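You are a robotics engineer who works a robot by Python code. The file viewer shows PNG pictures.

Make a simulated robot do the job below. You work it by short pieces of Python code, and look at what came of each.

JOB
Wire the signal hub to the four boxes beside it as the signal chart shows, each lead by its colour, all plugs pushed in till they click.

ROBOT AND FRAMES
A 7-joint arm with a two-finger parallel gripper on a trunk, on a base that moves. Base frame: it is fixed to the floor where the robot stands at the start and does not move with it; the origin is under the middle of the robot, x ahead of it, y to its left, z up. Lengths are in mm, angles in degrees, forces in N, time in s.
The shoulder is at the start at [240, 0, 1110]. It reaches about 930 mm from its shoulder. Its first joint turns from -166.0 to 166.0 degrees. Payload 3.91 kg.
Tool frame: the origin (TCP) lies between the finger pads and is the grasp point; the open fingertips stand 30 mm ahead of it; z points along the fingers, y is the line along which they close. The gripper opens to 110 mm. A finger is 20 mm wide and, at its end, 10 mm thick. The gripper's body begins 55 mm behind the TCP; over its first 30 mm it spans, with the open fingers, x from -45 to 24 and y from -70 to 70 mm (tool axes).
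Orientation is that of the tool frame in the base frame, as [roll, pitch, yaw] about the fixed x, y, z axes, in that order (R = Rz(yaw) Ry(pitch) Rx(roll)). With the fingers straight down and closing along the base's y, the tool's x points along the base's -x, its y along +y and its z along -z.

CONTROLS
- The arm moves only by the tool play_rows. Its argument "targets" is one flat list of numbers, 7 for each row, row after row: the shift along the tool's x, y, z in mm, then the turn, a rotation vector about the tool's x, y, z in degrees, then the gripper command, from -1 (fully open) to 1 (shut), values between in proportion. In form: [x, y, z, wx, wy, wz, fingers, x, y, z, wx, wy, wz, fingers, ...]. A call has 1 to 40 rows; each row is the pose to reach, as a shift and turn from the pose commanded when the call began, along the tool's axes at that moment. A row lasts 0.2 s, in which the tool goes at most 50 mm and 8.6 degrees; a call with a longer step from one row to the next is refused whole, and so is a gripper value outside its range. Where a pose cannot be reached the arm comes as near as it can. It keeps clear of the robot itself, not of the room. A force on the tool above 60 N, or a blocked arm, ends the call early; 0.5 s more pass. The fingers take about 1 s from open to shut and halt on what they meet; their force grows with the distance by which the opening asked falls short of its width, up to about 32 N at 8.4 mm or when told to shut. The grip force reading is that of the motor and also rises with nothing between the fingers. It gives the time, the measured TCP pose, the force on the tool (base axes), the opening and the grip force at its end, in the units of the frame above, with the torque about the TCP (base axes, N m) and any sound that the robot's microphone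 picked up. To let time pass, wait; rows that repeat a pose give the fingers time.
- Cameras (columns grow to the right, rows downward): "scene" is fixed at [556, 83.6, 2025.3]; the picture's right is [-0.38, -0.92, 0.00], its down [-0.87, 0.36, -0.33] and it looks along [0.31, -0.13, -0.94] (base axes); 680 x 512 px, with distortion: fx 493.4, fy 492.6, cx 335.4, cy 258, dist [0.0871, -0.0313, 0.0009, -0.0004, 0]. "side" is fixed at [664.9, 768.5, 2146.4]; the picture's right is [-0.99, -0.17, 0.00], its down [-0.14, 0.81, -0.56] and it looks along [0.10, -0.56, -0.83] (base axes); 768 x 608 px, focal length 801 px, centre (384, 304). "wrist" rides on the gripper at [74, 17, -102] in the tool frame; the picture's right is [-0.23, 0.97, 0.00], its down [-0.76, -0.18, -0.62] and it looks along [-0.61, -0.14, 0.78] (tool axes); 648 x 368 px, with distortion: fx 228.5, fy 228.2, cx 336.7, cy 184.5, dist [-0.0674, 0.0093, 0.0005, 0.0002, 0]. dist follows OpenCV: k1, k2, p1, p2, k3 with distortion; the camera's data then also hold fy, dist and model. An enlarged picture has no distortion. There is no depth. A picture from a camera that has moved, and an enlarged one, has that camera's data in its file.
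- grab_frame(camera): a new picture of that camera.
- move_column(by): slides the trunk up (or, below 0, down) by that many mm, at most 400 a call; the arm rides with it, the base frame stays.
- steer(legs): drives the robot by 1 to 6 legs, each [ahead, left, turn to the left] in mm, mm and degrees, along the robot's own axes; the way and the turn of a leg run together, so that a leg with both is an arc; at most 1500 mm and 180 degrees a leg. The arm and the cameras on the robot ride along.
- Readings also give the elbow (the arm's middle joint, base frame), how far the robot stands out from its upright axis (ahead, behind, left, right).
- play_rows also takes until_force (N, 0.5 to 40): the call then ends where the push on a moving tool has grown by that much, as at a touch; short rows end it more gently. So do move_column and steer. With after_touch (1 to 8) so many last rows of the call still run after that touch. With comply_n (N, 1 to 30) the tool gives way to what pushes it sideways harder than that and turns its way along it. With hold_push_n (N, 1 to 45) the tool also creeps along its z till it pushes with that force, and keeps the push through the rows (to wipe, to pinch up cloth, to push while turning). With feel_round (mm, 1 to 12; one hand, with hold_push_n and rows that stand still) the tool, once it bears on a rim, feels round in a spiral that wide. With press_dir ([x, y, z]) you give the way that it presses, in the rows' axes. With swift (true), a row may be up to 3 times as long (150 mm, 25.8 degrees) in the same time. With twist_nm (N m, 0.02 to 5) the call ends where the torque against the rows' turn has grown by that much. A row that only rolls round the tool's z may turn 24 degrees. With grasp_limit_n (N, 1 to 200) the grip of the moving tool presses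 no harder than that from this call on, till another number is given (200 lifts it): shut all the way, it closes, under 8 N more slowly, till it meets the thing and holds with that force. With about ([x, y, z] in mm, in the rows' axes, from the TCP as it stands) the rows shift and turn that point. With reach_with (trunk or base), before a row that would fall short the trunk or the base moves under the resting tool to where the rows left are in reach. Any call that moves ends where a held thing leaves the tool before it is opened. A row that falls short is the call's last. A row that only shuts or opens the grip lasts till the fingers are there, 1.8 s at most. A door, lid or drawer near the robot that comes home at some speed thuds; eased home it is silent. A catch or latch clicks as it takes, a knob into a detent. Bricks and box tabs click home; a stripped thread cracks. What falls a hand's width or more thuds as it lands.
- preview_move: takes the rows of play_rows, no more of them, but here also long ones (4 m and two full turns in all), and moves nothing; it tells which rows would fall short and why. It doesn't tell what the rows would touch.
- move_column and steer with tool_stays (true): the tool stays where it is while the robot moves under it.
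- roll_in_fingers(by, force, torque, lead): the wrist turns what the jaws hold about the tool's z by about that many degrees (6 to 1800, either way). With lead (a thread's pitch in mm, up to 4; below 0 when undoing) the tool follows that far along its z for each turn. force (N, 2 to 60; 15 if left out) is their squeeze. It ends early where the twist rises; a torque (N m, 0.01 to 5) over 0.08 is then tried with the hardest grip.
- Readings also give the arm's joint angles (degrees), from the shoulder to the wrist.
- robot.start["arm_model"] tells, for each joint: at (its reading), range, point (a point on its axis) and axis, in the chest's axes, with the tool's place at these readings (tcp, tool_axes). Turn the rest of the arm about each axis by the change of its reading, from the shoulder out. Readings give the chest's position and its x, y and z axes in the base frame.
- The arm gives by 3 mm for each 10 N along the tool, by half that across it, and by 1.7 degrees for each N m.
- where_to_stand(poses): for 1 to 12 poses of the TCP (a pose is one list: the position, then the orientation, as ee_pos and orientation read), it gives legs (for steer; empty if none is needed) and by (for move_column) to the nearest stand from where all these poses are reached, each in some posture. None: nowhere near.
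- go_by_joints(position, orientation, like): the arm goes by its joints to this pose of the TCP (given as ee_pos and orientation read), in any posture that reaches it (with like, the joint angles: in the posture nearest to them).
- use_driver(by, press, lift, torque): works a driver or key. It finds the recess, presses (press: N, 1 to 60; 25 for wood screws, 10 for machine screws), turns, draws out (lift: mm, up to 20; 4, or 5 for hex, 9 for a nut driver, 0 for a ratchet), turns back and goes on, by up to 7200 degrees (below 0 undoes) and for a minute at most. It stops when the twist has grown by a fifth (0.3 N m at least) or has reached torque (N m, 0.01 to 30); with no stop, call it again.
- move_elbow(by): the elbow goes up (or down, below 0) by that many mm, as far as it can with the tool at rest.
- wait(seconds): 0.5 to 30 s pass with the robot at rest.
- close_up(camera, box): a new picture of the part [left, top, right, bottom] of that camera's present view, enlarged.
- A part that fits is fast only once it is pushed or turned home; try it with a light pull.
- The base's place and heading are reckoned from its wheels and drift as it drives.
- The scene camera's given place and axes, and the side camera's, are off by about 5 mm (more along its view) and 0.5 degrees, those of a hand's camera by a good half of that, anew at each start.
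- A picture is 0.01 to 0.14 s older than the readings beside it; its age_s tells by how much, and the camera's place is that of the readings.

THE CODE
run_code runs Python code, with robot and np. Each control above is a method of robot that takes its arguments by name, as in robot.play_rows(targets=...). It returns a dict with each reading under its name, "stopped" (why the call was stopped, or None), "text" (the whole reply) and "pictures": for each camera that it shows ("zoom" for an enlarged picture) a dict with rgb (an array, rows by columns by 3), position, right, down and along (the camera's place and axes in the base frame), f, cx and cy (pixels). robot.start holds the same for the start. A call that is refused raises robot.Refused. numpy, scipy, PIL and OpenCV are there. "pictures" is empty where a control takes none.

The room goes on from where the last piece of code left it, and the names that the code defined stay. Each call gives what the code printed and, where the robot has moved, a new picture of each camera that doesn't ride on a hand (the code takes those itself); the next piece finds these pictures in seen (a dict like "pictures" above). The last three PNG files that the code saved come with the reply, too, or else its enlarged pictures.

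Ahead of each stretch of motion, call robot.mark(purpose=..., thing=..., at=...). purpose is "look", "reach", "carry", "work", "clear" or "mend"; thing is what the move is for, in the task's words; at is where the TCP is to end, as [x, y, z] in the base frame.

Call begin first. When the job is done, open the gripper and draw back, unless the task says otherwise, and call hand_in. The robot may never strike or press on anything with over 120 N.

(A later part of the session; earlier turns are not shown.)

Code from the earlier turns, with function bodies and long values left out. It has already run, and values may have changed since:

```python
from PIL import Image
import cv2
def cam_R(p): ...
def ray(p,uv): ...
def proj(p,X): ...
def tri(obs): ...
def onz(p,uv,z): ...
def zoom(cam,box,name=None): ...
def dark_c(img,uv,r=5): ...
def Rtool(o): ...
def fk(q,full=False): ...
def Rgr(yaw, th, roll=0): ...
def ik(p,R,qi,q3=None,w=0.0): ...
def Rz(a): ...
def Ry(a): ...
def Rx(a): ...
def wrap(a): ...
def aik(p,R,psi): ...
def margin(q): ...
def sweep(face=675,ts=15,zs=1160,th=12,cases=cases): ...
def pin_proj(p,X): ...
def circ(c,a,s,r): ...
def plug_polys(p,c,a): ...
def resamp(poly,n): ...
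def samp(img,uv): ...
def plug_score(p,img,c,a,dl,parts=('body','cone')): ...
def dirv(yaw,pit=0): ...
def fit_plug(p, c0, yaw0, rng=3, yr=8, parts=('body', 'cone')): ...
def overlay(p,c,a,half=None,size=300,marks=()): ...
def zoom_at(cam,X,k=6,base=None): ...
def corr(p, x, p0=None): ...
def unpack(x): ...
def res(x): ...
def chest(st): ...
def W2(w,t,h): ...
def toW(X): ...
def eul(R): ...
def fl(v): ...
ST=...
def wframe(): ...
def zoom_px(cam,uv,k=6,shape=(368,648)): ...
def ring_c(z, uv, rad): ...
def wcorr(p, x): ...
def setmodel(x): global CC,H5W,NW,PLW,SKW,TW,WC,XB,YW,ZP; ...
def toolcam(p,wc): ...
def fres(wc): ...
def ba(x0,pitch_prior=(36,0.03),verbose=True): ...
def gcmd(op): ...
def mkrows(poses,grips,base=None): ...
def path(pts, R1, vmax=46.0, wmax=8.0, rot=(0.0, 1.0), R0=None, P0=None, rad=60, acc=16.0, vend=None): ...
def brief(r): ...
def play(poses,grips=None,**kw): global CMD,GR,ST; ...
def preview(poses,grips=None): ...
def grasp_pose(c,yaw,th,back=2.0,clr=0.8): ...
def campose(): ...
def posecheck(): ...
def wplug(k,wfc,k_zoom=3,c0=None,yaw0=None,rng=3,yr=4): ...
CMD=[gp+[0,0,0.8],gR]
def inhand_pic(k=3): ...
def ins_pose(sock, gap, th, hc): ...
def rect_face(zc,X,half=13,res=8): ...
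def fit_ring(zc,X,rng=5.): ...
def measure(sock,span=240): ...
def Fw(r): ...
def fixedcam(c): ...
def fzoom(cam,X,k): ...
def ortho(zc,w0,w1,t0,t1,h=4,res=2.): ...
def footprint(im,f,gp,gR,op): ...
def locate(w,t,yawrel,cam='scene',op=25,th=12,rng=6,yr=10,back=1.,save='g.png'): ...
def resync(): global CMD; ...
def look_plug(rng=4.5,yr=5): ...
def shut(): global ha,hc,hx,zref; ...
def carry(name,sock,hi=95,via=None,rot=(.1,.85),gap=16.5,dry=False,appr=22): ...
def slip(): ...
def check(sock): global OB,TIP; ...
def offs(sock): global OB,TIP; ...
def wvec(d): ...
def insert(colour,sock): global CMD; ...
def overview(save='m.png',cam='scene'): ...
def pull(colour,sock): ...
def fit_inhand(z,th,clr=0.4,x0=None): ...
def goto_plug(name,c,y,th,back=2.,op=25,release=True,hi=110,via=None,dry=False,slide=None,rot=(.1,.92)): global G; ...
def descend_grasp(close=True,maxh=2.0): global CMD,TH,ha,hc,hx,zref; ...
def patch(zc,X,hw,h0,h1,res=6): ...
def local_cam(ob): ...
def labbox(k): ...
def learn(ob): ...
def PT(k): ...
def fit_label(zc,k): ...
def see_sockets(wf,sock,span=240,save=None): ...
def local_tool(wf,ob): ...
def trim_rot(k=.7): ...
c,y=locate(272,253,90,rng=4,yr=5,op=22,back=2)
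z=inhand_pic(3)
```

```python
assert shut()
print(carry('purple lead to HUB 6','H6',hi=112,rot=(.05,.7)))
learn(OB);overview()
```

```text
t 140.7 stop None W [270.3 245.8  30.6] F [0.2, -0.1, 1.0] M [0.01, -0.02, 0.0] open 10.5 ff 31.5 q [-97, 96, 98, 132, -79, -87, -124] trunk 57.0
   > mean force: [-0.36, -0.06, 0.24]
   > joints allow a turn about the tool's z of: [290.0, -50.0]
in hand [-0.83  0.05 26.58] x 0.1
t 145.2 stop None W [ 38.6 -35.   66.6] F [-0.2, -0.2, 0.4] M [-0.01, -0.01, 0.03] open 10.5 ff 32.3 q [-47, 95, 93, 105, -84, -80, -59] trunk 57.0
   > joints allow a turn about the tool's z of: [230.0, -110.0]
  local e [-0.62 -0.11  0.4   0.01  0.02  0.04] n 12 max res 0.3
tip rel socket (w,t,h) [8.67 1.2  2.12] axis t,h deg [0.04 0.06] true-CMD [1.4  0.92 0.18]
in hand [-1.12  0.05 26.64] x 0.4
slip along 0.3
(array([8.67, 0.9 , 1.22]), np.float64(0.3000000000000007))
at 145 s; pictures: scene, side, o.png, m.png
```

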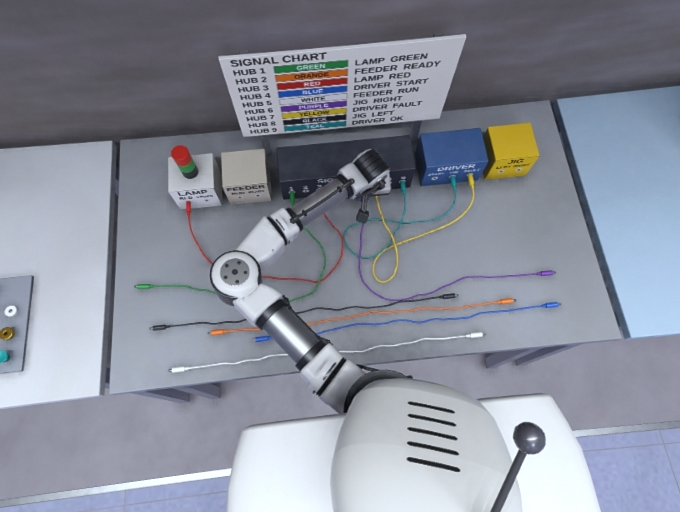

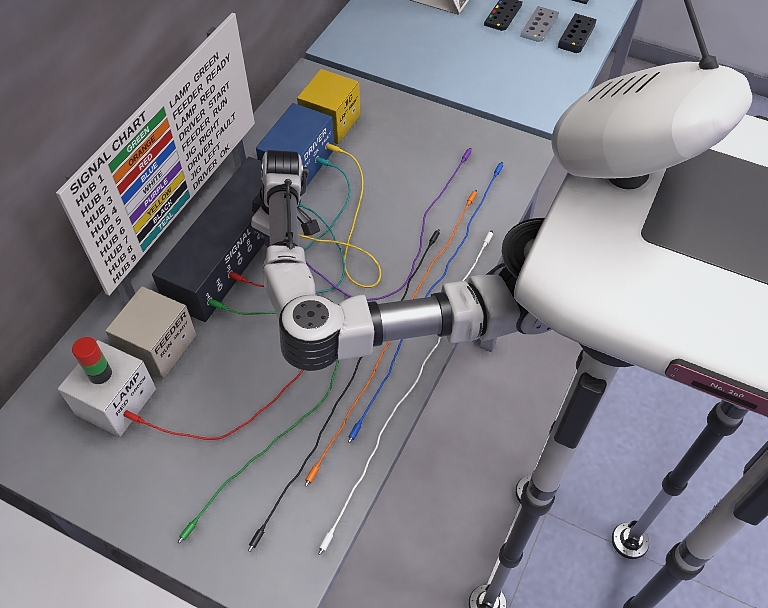

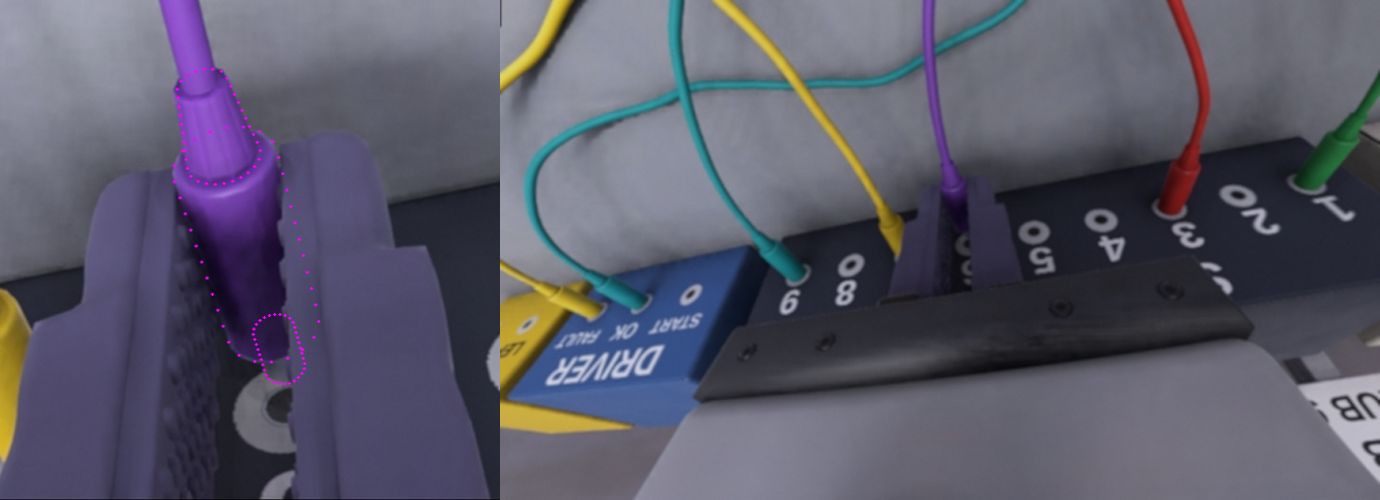

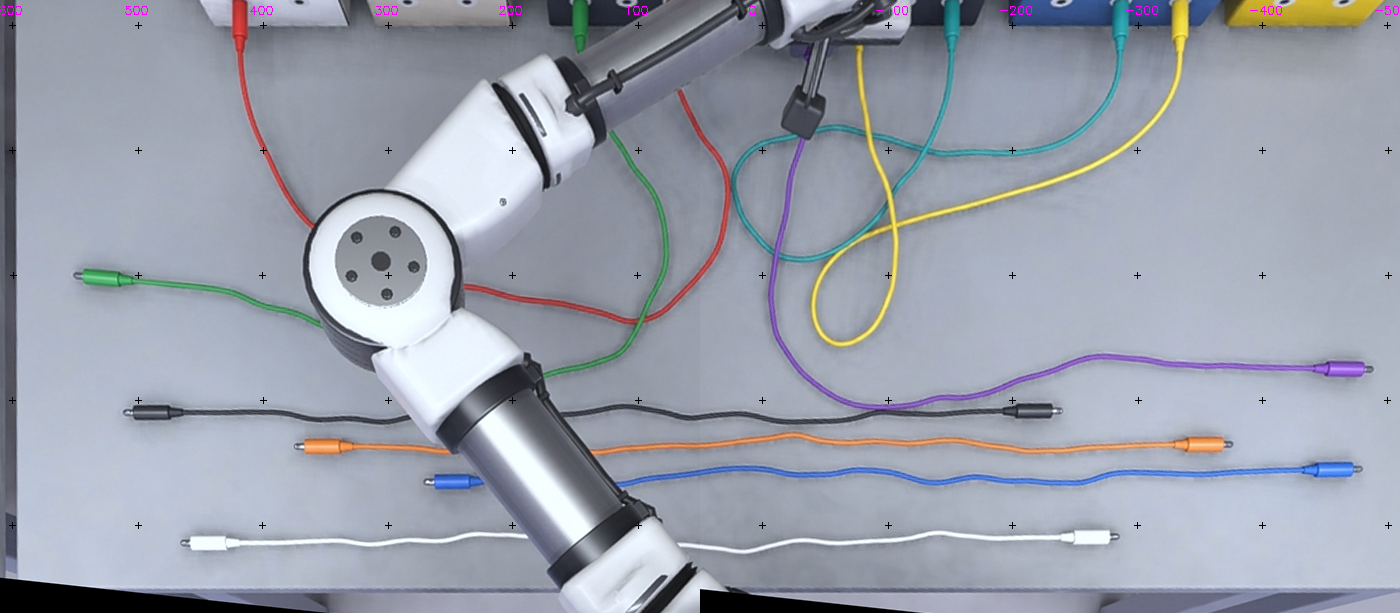

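```python
print(insert('purple','H6'));learn(OB)
c,y=locate(275,-466,-91,rng=6,yr=5)
```

```text
t 145.9 stop None W [ 31.  -36.3  64. ] F [0.3, 0.4, 0.1] M [0.0, 0.02, 0.01] open 10.5 ff 31.8 q [-46, 95, 93, 103, -84, -80, -58] trunk 57.0
   > joints allow a turn about the tool's z of: [230.0, -110.0]
  local e [-1.55 -0.7  -1.14 -0.01  0.02  0.06] n 12 max res 0.4
tip rel socket (w,t,h) [ 1.91 -0.39  0.51] axis t,h deg [0.08 0.01] true-CMD [ 0.89  0.23 -0.18]
at mouth [ 1.91 -0.69 -0.39]
t 148.2 stop None W [ 21.1 -35.2  65.6] F [-10.1, 6.4, -1.9] M [0.13, 0.3, 0.04] open 10.5 ff 31.8 q [-44, 94, 93, 100, -84, -80, -57] trunk 57.0
   > joints allow a turn about the tool's z of: [220.0, -130.0]
   > heard: snap
  local e [ 0.64  0.53 -0.2   0.03  0.05  0.01] n 11 max res 0.4
tip rel socket (w,t,h) [-8.62  0.11  1.08] axis t,h deg [ 0.12 -0.74] true-CMD [4.53 0.09 0.47]
pushed [-8.62 -0.19  0.18] [-11.53   3.15  -1.9 ] snap True
t 150.0 stop stopped in row 6: the force on the tool changed by as much as was asked; the commanded pose now lies on the row's line, as far along as the tool got W [ 21.4 -35.   65.3] F [-0.4, -0.5, -3.2] M [0.03, 0.03, 0.02] open 10.5 ff 31.6 q [-45, 94, 92, 101, -84, -80, -57] trunk 58.0
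   > joints allow a turn about the tool's z of: [230.0, -130.0]
   > stopped in row 6: the force on the tool changed by as much as was asked; the commanded pose now lies on the row's line, as far along as the tool got
  local e [ 0.44  0.38  0.67  0.02 -0.01  0.07] n 11 max res 0.3
tip rel socket (w,t,h) [-8.63  0.14  1.13] axis t,h deg [ 0.03 -0.  ] true-CMD [-0.49 -0.87  0.73]
after pull [-8.63 -0.16  0.23] [-0.24 -0.6  -3.2 ] held True
True
plug at w,t 275.7 -463.9 yaw rel -91.3 score 750
at 150 s; pictures: scene, side, g.png
```

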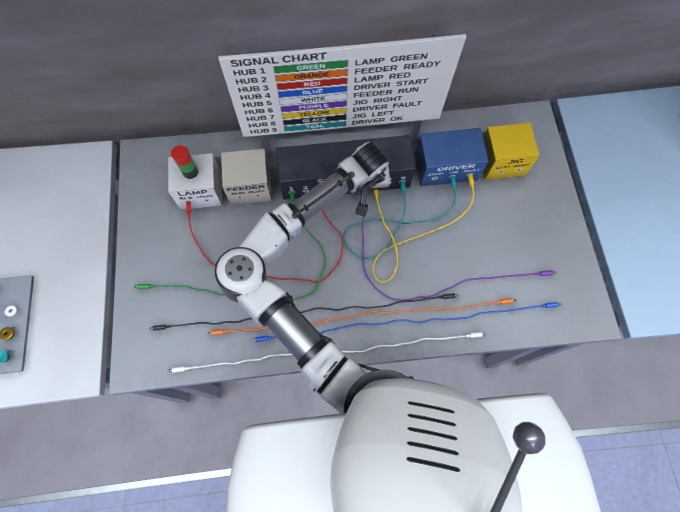

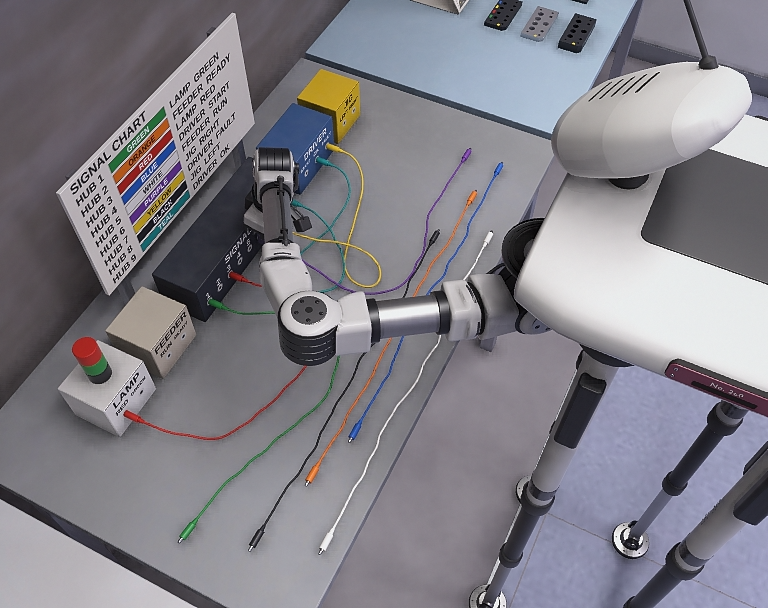

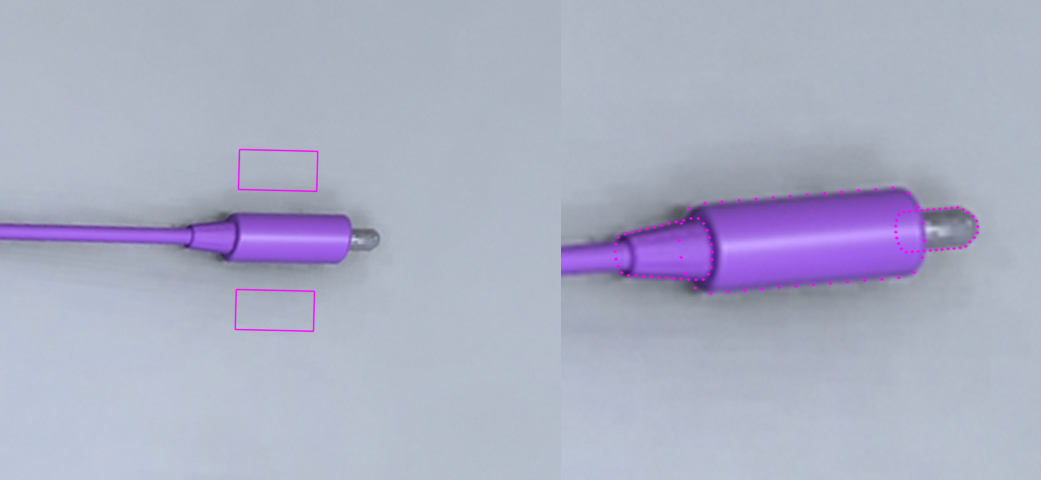

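```python
def pick(name,c,y,th,**kw):
    goto_plug(name,c,y,th,**kw)
    CMD[0][2]+=G['dz']*.8;trim_rot()
    assert G['score']>480 and abs(G['y1']-G['y'])<4,'check the fit'
    assert descend_grasp()
pick('purple lead, second plug',c,y,15,back=2.,hi=120)
print(carry('purple lead to JIG RIGHT','JR',hi=100,rot=(.1,.85)))
learn(OB);overview()
```

```text
t 150.7 stop None W [ 20.4 -36.5  65.9] F [0.3, -0.3, 0.0] M [-0.02, 0.0, -0.01] open 24.7 ff 0.0 q [-45, 94, 92, 101, -84, -80, -57] trunk 58.0
   > mean force: [-0.21, -0.07, -1.14]
   > joints allow a turn about the tool's z of: [230.0, -130.0]
t 154.3 stop None W [ 278.7 -453.7   55.7] F [0.2, 0.5, 0.2] M [0.0, -0.03, -0.02] open 24.7 ff 0.1 q [4, 90, 91, 102, -87, -75, -14] trunk 58.0
   > joints allow a turn about the tool's z of: [180.0, -160.0]
cam-tool minus CMD [-2.57  0.69  0.19] [ 0.19 -0.02 -0.08] | reading minus CMD [-2.92  1.36  0.17] [ 0.09 -0.03  0.02]
plug shift [ 0.4  -1.25  0.  ] yaw -4.1 score 552
Traceback (most recent call last):
  File "code62", line 7, in <module>
    pick('purple lead, second plug',c,y,15,back=2.,hi=120)
    ~~~~^^^^^^^^^^^^^^^^^^^^^^^^^^^^^^^^^^^^^^^^^^^^^^^^^^
  File "code62", line 5, in pick
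    assert G['score']>480 and abs(G['y1']-G['y'])<4,'check the fit'
           ^^^^^^^^^^^^^^^^^^^^^^^^^^^^^^^^^^^^^^^^
AssertionError: check the fit
at 154 s; pictures: scene, side, o.png
```

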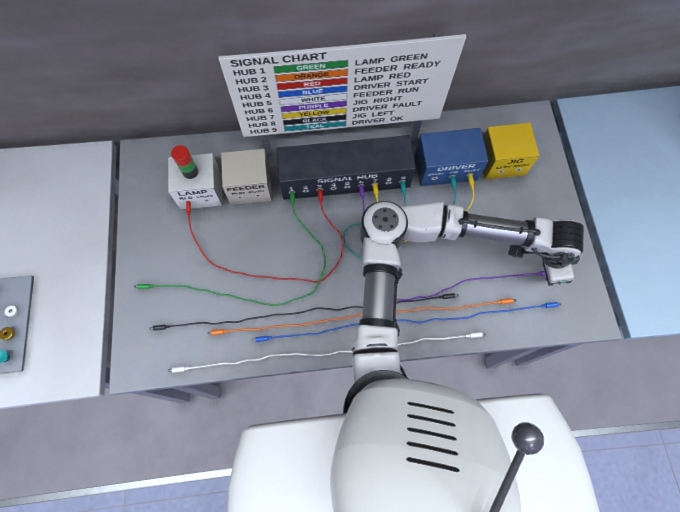

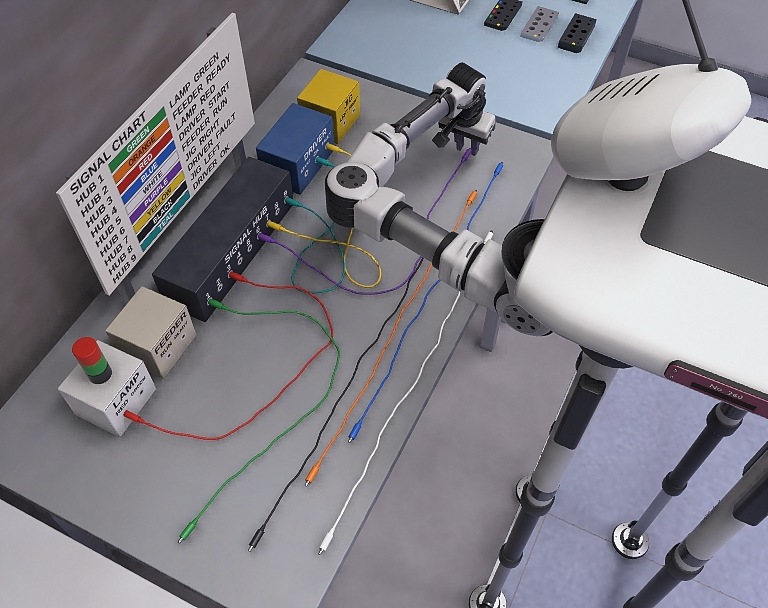

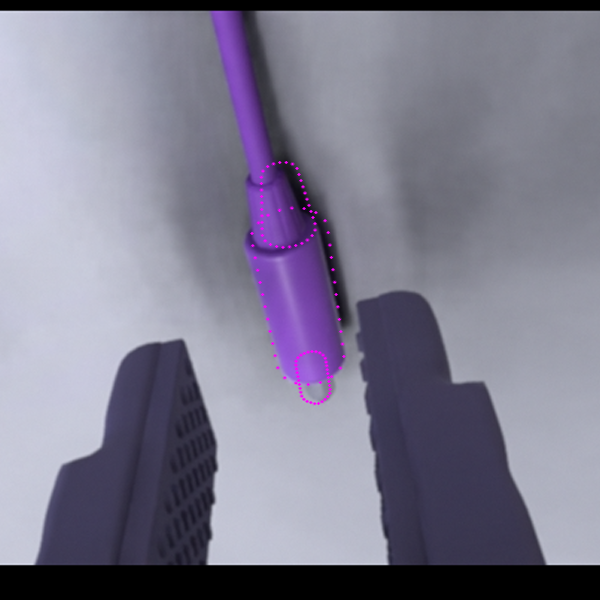

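```python
def chroma(rgb,lum=.12):
    L=np.log(rgb.astype(np.float32)+10);m=L.mean(2,keepdims=True);return 130*(L-m)+lum*100*m
def look_plug(rng=4.5,yr=4):
    wf,P,R=posecheck();wfc=wcorr(wf,WC)
    z=zoom_at('wrist',G['c'],3,wfc);zc=wcorr(z,WC);z2=dict(zc)
    if not any(k in G['name'] for k in('black','white')): z2['rgb']=chroma(zc['rgb'])
    c1,y1,s=fit_plug(z2,G['c'],G['y'],rng=rng,yr=yr)
    G['c1']=c1+(CMD[0]-P)*[1,1,0];G['y1']=y1;G['score']=s;G['dz']=(P[2]+ST['ee_pos'][2])/2-CMD[0][2]
    print('plug shift',c1-G['c'],'yaw',round(y1-G['y'],1),'score',round(s))
    Image.fromarray(overlay(zc,c1,dirv(y1),size=600,half=50)).save('h.png')
look_plug()
assert abs(G['y1']-G['y'])<2
assert descend_grasp()
print(carry('purple lead to JIG RIGHT','JR',hi=100,rot=(.1,.85)))
learn(OB);overview()
```

```text
cam-tool minus CMD [-2.57  0.69  0.05] [ 0.09 -0.   -0.06] | reading minus CMD [-2.92  1.36  0.03] [-0.   -0.01  0.04]
plug shift [ 0.14 -0.95  0.  ] yaw 0.2 score 516
t 156.9 stop stopped in row 11: the force on the tool changed by as much as was asked; the commanded pose now lies on the row's line, as far along as the tool got W [ 273.  -454.5   32.2] F [0.7, 0.5, 0.4] M [-0.02, -0.01, 0.0] open 24.7 ff 0.1 q [4, 89, 93, 101, -84, -73, -14] trunk 58.0
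   > joints allow a turn about the tool's z of: [180.0, -160.0]
   > stopped in row 11: the force on the tool changed by as much as was asked; the commanded pose now lies on the row's line, as far along as the tool got
touch height 0.26 xy off [-0.52  0.42]
t 157.8 stop None W [ 273.  -454.5   32.2] F [-0.2, 0.1, 0.4] M [0.03, 0.02, 0.03] open 10.6 ff 31.6 q [4, 89, 93, 101, -84, -73, -14] trunk 58.0
   > mean force: [-0.04, 0.24, 0.0]
   > joints allow a turn about the tool's z of: [180.0, -160.0]
in hand [-2.81  0.05 27.63] x 2.1
t 161.6 stop None W [  40.  -448.7   67.3] F [0.8, 0.4, 0.5] M [0.0, 0.01, -0.01] open 10.6 ff 32.0 q [15, 92, 94, 58, -79, -84, -74] trunk 58.0
   > joints allow a turn about the tool's z of: [240.0, -100.0]
  local e [ 1.12 -0.94 -1.07 -0.03 -0.03 -0.02] n 4 max res 0.3
tip rel socket (w,t,h) [ 7.57 -1.17  3.5 ] axis t,h deg [-0.11  0.36] true-CMD [ 0.43 -1.34  1.39]
in hand [-3.19  0.05 27.74] x 2.5
slip along 0.4
(array([ 7.57, -1.47,  2.6 ]), np.float64(0.40000000000000036))
at 162 s; pictures: scene, side, h.png, o.png, m.png
```

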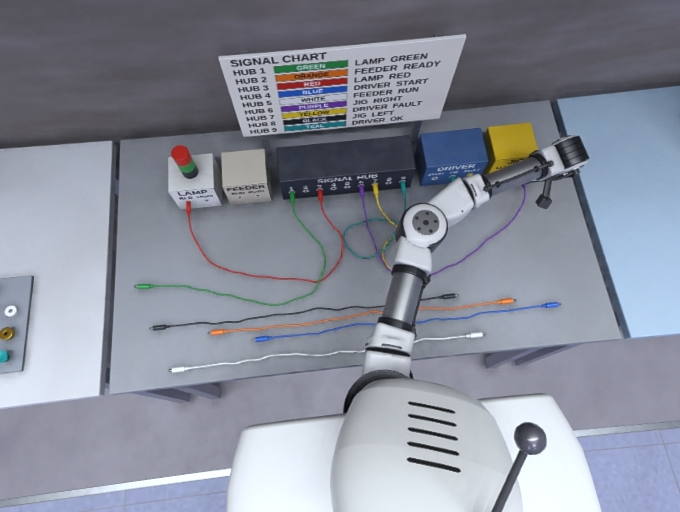

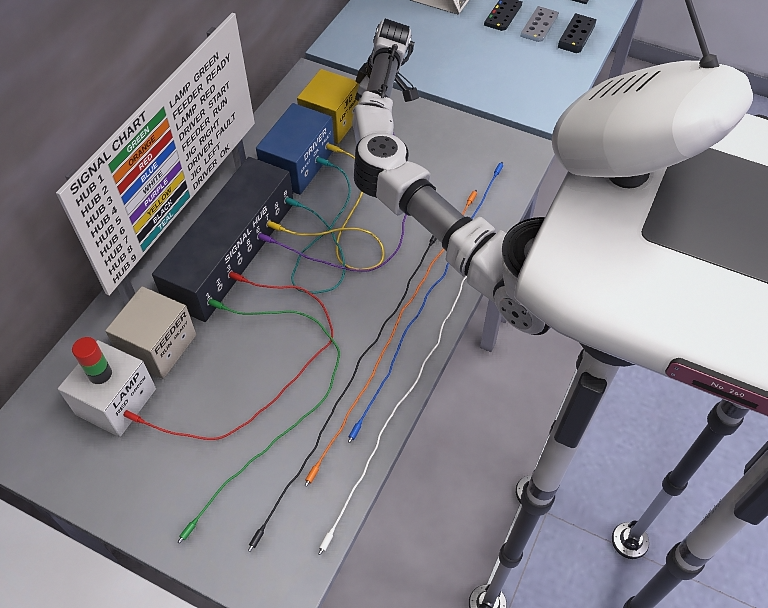

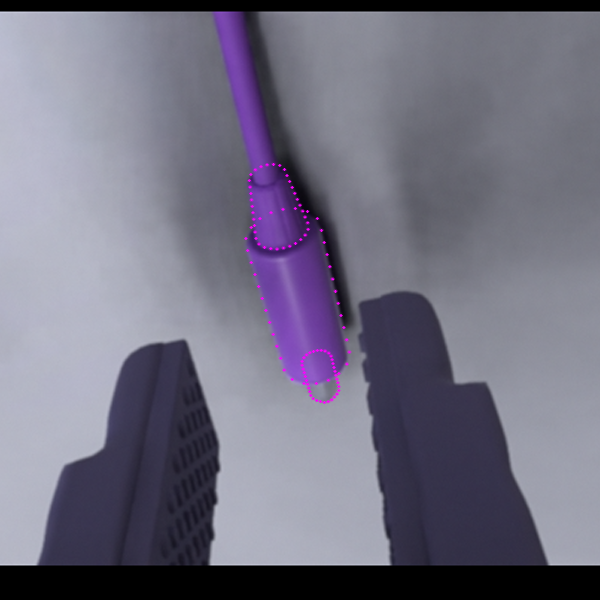

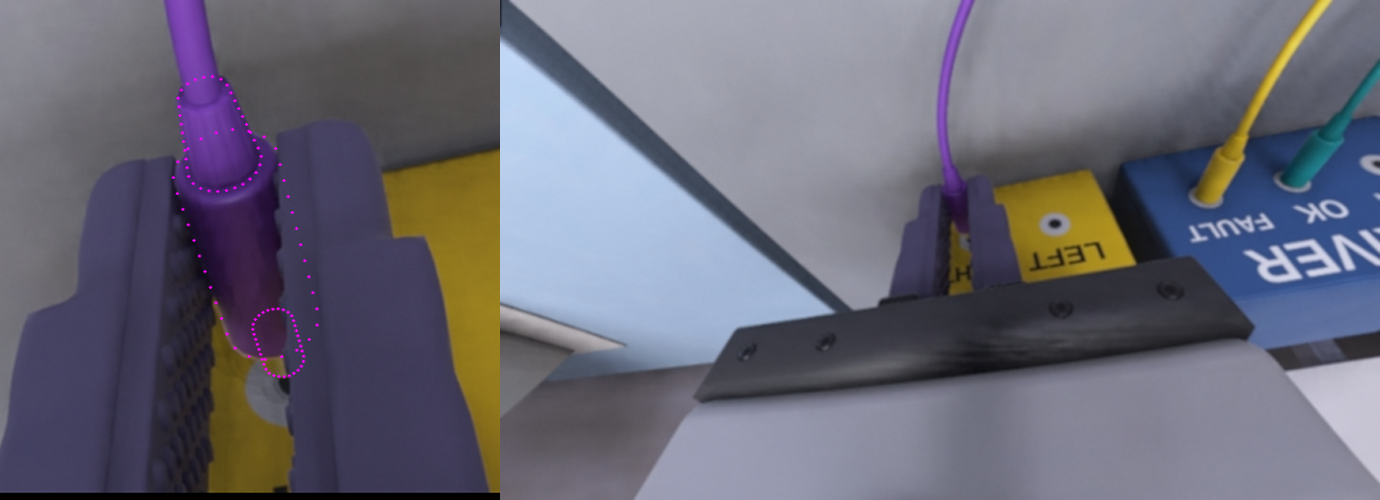

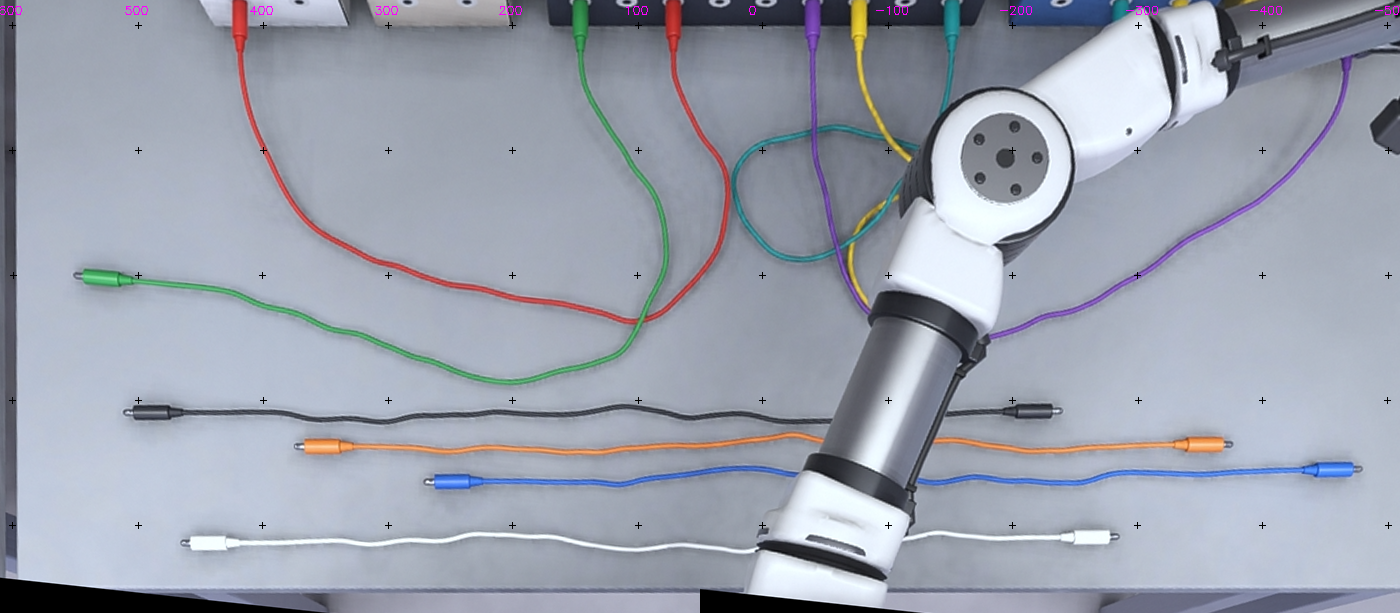

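```python
print(insert('purple','JR'));learn(OB)
c,y=locate(309,-218,-90,rng=3,yr=4,op=22,back=2)
```

```text
t 162.3 stop None W [  34.4 -446.4   64.4] F [0.9, -0.6, -0.6] M [0.0, -0.01, -0.01] open 10.6 ff 31.9 q [15, 92, 94, 57, -79, -83, -73] trunk 58.0
   > joints allow a turn about the tool's z of: [240.0, -100.0]
  local e [-0.12 -1.38 -0.4  -0.02  0.01  0.06] n 4 max res 0.3
tip rel socket (w,t,h) [2.72 1.14 1.3 ] axis t,h deg [-0.16  0.46] true-CMD [ 0.8  -0.5   1.73]
at mouth [2.72 0.84 0.4 ]
t 164.6 stop None W [  24.  -447.1   65. ] F [-8.4, 8.1, 1.5] M [0.14, 0.17, 0.1] open 10.6 ff 31.6 q [17, 92, 93, 52, -79, -83, -70] trunk 58.0
   > joints allow a turn about the tool's z of: [240.0, -100.0]
   > heard: snap
  local e [-0.52 -0.33 -0.83 -0.01  0.01  0.04] n 4 max res 0.3
tip rel socket (w,t,h) [-8.55  0.26  0.51] axis t,h deg [-0.  -0.1] true-CMD [ 4.59 -0.92  1.58]
pushed [-8.55 -0.04 -0.39] [-10.41   5.28   1.5 ] snap True
t 166.6 stop None W [  24.3 -446.8   64.7] F [2.5, -1.3, -0.6] M [-0.03, 0.0, -0.04] open 10.6 ff 31.6 q [16, 92, 94, 54, -79, -83, -71] trunk 58.0
   > joints allow a turn about the tool's z of: [240.0, -100.0]
  local e [ 0.   -1.12 -0.65 -0.02 -0.01  0.02] n 3 max res 0.2
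tip rel socket (w,t,h) [-8.28  0.2   0.84] axis t,h deg [-0.15  0.44] true-CMD [-1.89 -0.73  1.6 ]
after pull [-8.28 -0.1  -0.06] [ 2.77 -0.51 -0.6 ] held True
True
plug at w,t 309.6 -216.0 yaw rel -89.7 score 943
at 167 s; pictures: scene, side, g.png
```

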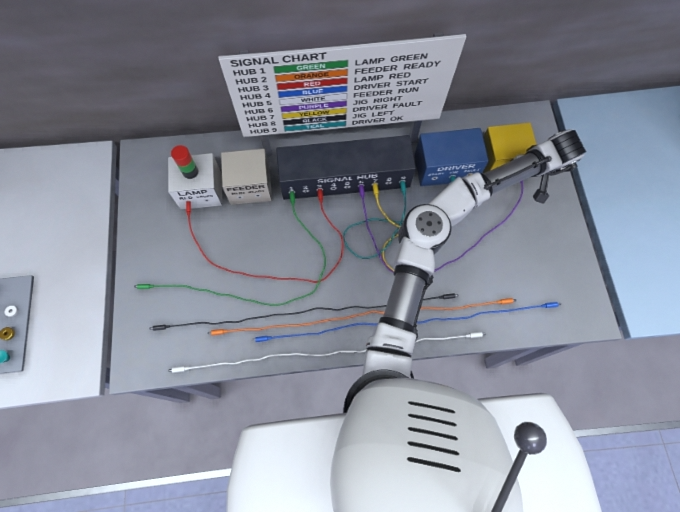

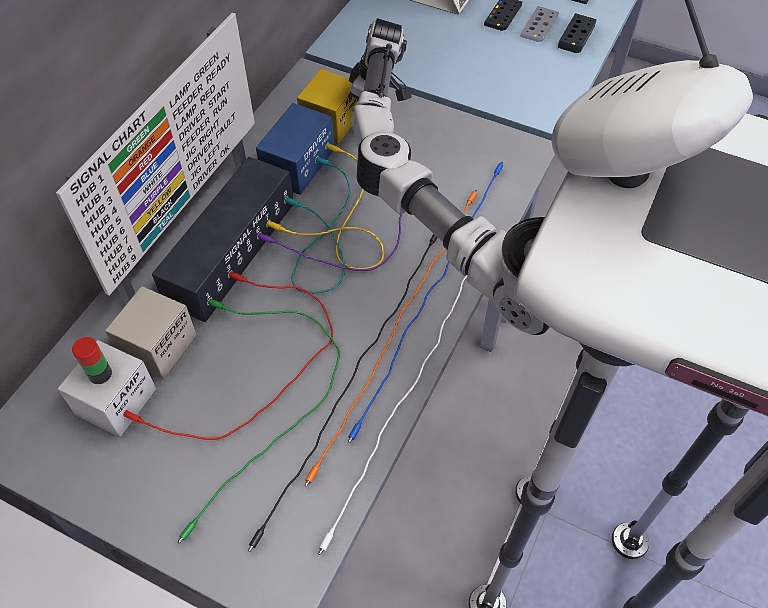

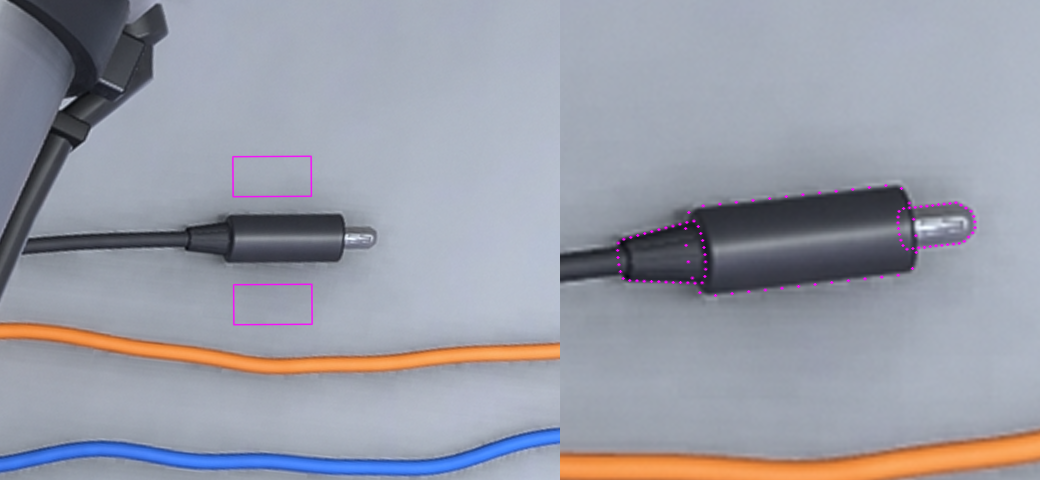

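```python
goto_plug('black lead, right plug',c,y,13,back=2.,op=23,hi=120)
CMD[0][2]+=G['dz']*.8;trim_rot()
```

```text
t 167.4 stop None W [  25.9 -446.7   65.6] F [-0.3, -0.5, 0.4] M [-0.02, -0.02, 0.01] open 24.8 ff 0.1 q [16, 92, 94, 53, -80, -83, -70] trunk 58.0
   > mean force: [1.45, -0.99, -0.41]
   > joints allow a turn about the tool's z of: [240.0, -100.0]
t 171.0 stop None W [ 308.7 -205.7   56.3] F [-0.6, -0.3, -0.6] M [-0.03, 0.04, -0.01] open 22.7 ff 0.2 q [-37, 89, 90, 140, -85, -78, -14] trunk 58.0
   > joints allow a turn about the tool's z of: [180.0, -160.0]
cam-tool minus CMD [ 1.38 -0.41  0.11] [-0.5  -0.22 -0.12] | reading minus CMD [1.3  1.24 0.86] [-0.56 -0.13 -0.1 ]
plug shift [ 2.27 -0.56  0.  ] yaw -2.6 score 593
at 171 s; pictures: scene, side, h.png
```

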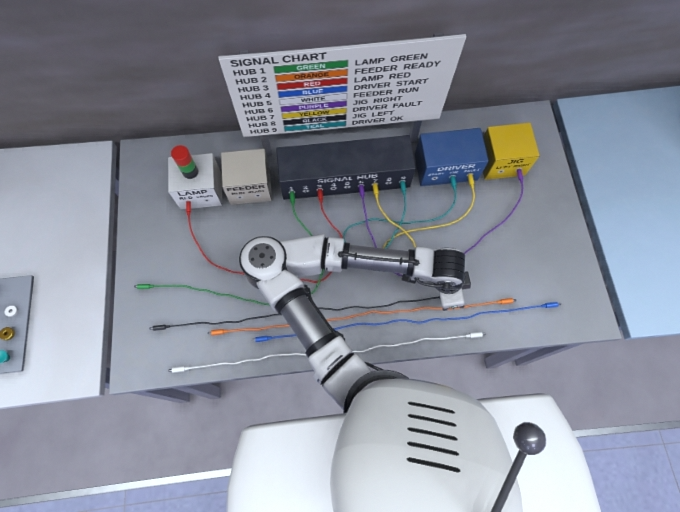

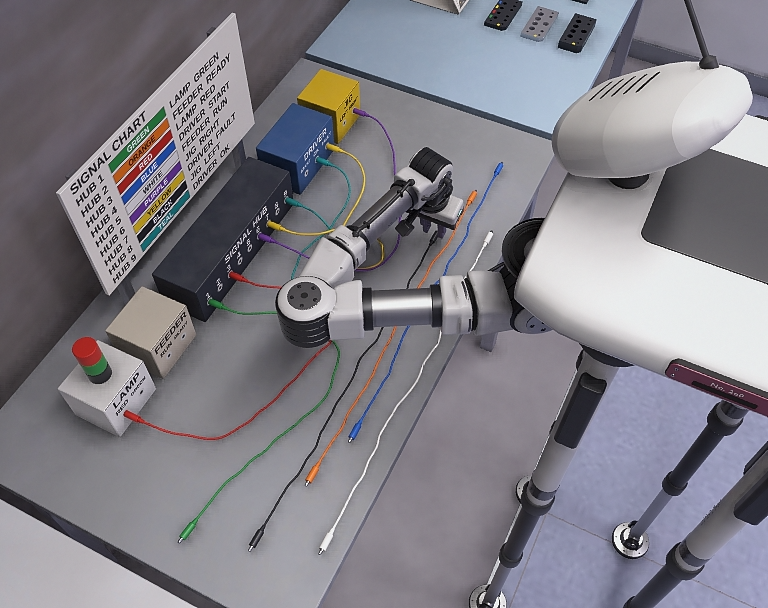

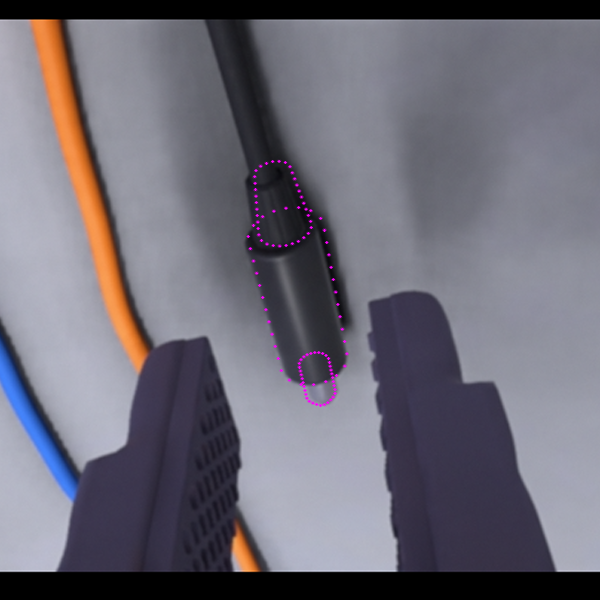

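```python
G['y1']=G['y']
assert descend_grasp()
print(carry('black lead to JIG LEFT','JL',hi=98,via=[W2(265,-345,105)],rot=(.15,.85)))
learn(OB);overview()
```

```text
t 173.7 stop stopped in row 11: the force on the tool changed by as much as was asked; the commanded pose now lies on the row's line, as far along as the tool got W [ 307.1 -206.3   30.6] F [0.4, -0.3, -0.1] M [-0.01, -0.04, -0.01] open 22.7 ff 0.1 q [-36, 89, 94, 139, -83, -76, -13] trunk 64.0
   > joints allow a turn about the tool's z of: [180.0, -160.0]
   > stopped in row 11: the force on the tool changed by as much as was asked; the commanded pose now lies on the row's line, as far along as the tool got
touch height 0.43 xy off [ 0.97 -0.03]
t 174.2 stop None W [ 307.1 -206.4   30.6] F [1.0, -0.1, 0.3] M [0.02, 0.0, 0.02] open 10.2 ff 31.9 q [-36, 89, 94, 139, -83, -76, -13] trunk 64.0
   > mean force: [-0.26, -0.05, 0.09]
   > joints allow a turn about the tool's z of: [180.0, -160.0]
in hand [-3.19  0.05 27.3 ] x 2.5
t 178.5 stop None W [  38.1 -403.    64.8] F [0.0, 0.9, -0.6] M [0.02, 0.02, 0.0] open 10.2 ff 31.8 q [8, 94, 95, 66, -84, -84, -74] trunk 64.0
   > joints allow a turn about the tool's z of: [240.0, -100.0]
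  local e [-1.67 -0.49 -0.46 -0.02 -0.    0.01] n 4 max res 0.3
tip rel socket (w,t,h) [5.91 0.02 0.57] axis t,h deg [0.13 0.06] true-CMD [-1.36 -0.5  -1.36]
in hand [-3.38  0.05 27.34] x 2.7
slip along 0.2
(array([ 5.91, -0.28, -0.33]), np.float64(0.20000000000000107))
at 179 s; pictures: scene, side, o.png, m.png
```

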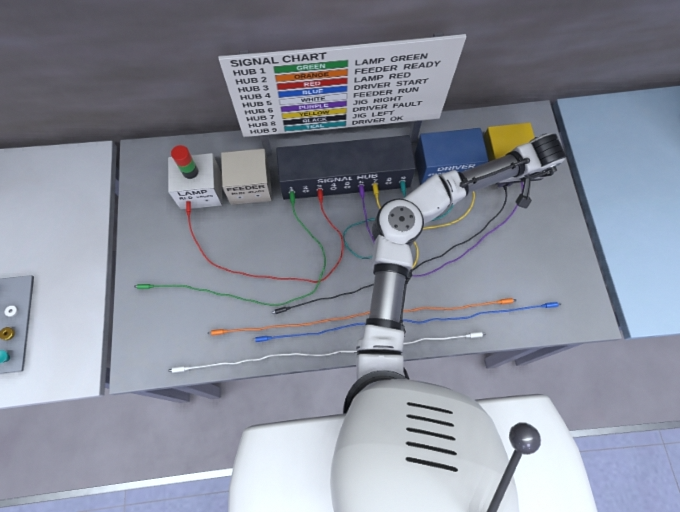

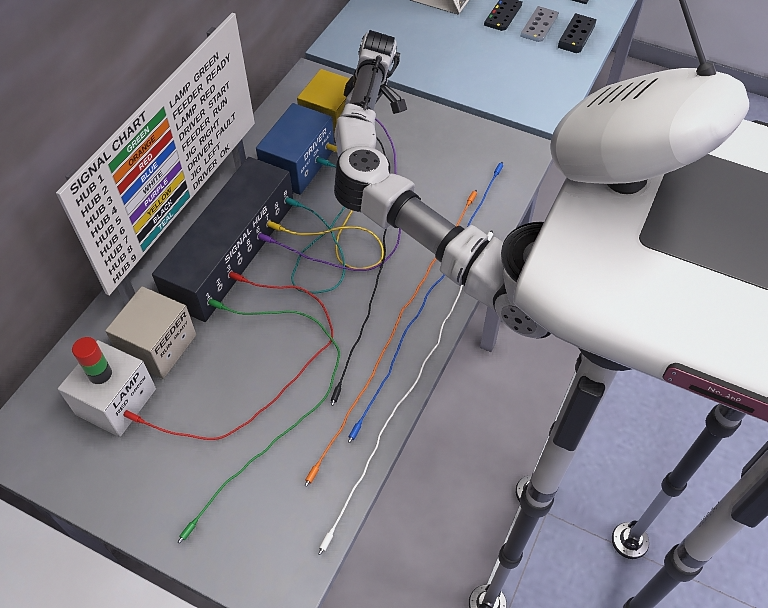

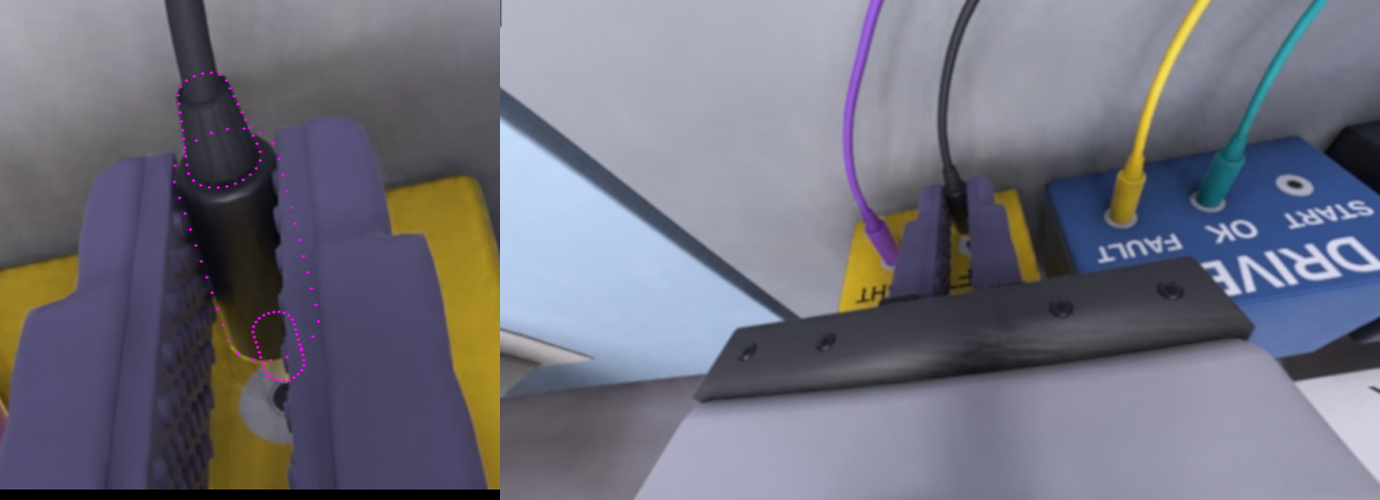

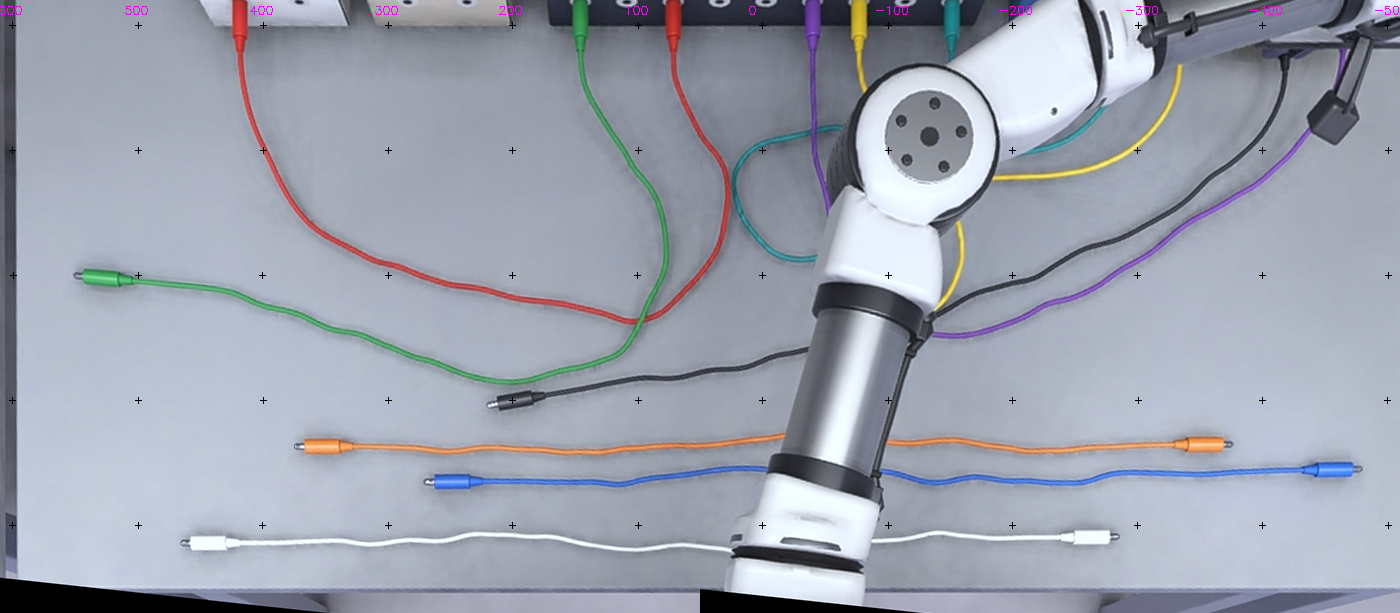

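```python
print(insert('black','JL'));learn(OB)
c,y=locate(299,184,99,rng=13.5,yr=4,op=21,back=1)
```

```text
t 179.2 stop None W [  35.2 -401.8   66. ] F [-0.1, 0.9, 0.6] M [0.03, -0.02, 0.04] open 10.2 ff 32.1 q [8, 94, 95, 65, -84, -84, -74] trunk 64.0
   > joints allow a turn about the tool's z of: [240.0, -100.0]
  local e [-0.69 -1.58 -0.65 -0.03 -0.01  0.01] n 4 max res 0.3
tip rel socket (w,t,h) [2.8  0.9  0.52] axis t,h deg [ 0.15 -0.02] true-CMD [-1.   0.1 -1.7]
at mouth [ 2.8   0.6  -0.38]
t 181.6 stop None W [  23.9 -402.    64.2] F [-8.3, 5.0, 0.3] M [0.07, 0.19, 0.04] open 10.2 ff 32.1 q [9, 94, 94, 61, -84, -84, -71] trunk 64.0
   > joints allow a turn about the tool's z of: [240.0, -100.0]
   > heard: snap
  local e [-0.25 -0.77  0.68 -0.01  0.04  0.03] n 3 max res 0.2
tip rel socket (w,t,h) [-8.39  0.52  0.56] axis t,h deg [ 0.19 -0.52] true-CMD [ 2.98  0.09 -1.68]
pushed [-8.39  0.22 -0.34] [-9.4   2.34  0.3 ] snap True
t 183.1 stop stopped in row 5: the force on the tool changed by as much as was asked; the commanded pose now lies on the row's line, as far along as the tool got W [  24.  -401.9   63.9] F [0.2, -0.7, 0.0] M [-0.04, -0.01, 0.0] open 10.2 ff 32.5 q [9, 94, 94, 62, -83, -84, -71] trunk 66.0
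   > joints allow a turn about the tool's z of: [240.0, -100.0]
   > stopped in row 5: the force on the tool changed by as much as was asked; the commanded pose now lies on the row's line, as far along as the tool got
  local e [-0.41 -1.93 -0.78 -0.03 -0.02  0.06] n 3 max res 0.2
tip rel socket (w,t,h) [-8.43  0.57  0.68] axis t,h deg [0.1  0.09] true-CMD [ 0.02 -0.14  1.68]
after pull [-8.43  0.27 -0.22] [ 0.4  -0.61  0.  ] held True
True
plug at w,t 299.6 190.0 yaw rel 100.2 score 992
at 183 s; pictures: scene, side, g.png
```

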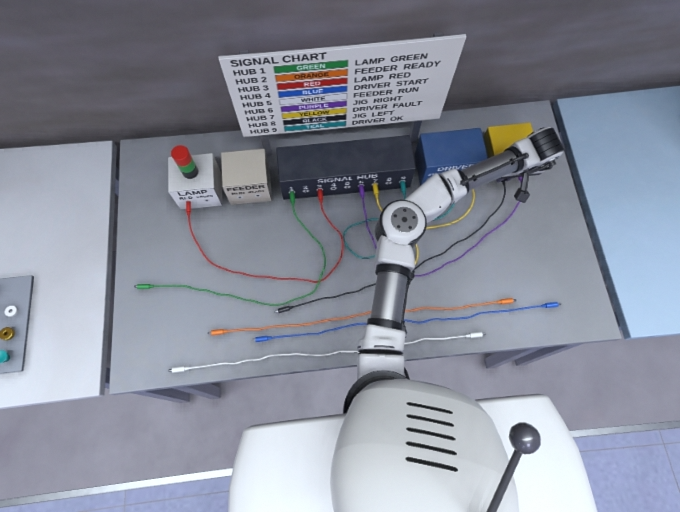

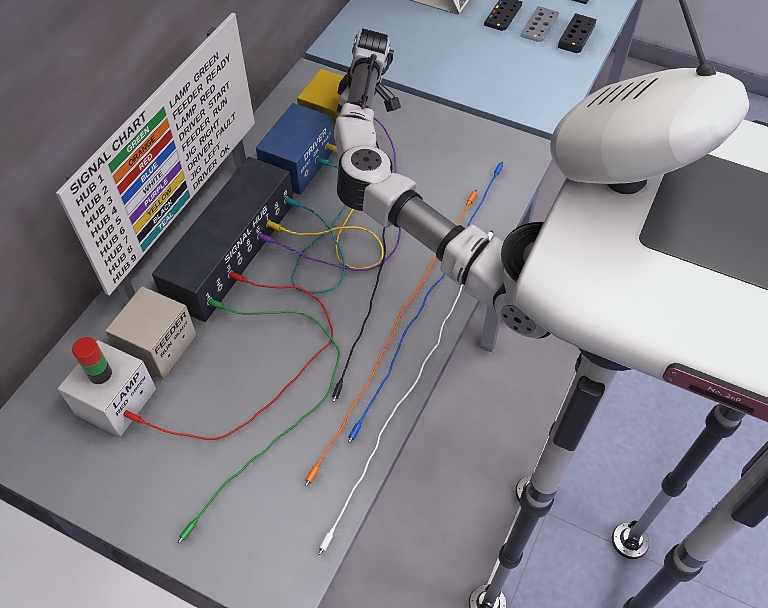

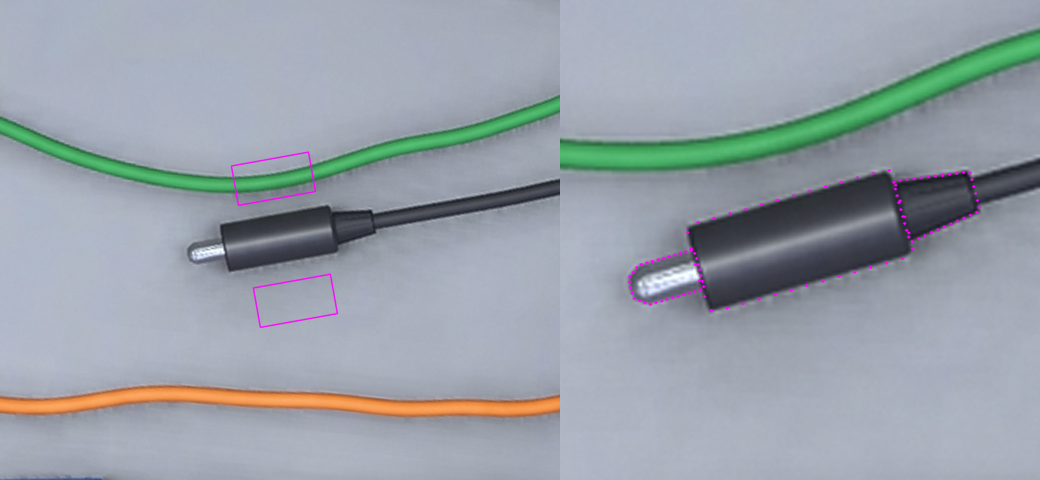

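```python
goto_plug('black lead, second plug',c,y,10,back=1.5,op=21,slide=44*dirv(y),hi=122,via=[W2(130,-280,128)])
CMD[0][2]+=G['dz']*.8;trim_rot()
```

```text
t 183.8 stop None W [  24.  -402.    63.9] F [0.3, 0.0, 0.2] M [-0.02, 0.04, -0.01] open 24.6 ff 0.0 q [9, 94, 94, 62, -83, -84, -71] trunk 66.0
   > mean force: [0.22, 0.23, -0.14]
   > joints allow a turn about the tool's z of: [240.0, -100.0]
t 188.2 stop None W [307.3 226.6  55.4] F [0.4, -0.7, -0.5] M [-0.01, 0.01, -0.03] open 21.5 ff 0.0 q [-102, 97, 91, 137, -87, -92, -136] trunk 66.0
   > joints allow a turn about the tool's z of: [300.0, -30.0]
cam-tool minus CMD [-0.27  0.76  1.18] [0.06 0.14 0.18] | reading minus CMD [-1.05  0.29  0.16] [0.12 0.18 0.14]
plug shift [0.49 0.22 0.  ] yaw -0.1 score 608
at 188 s; pictures: scene, side, h.png
```

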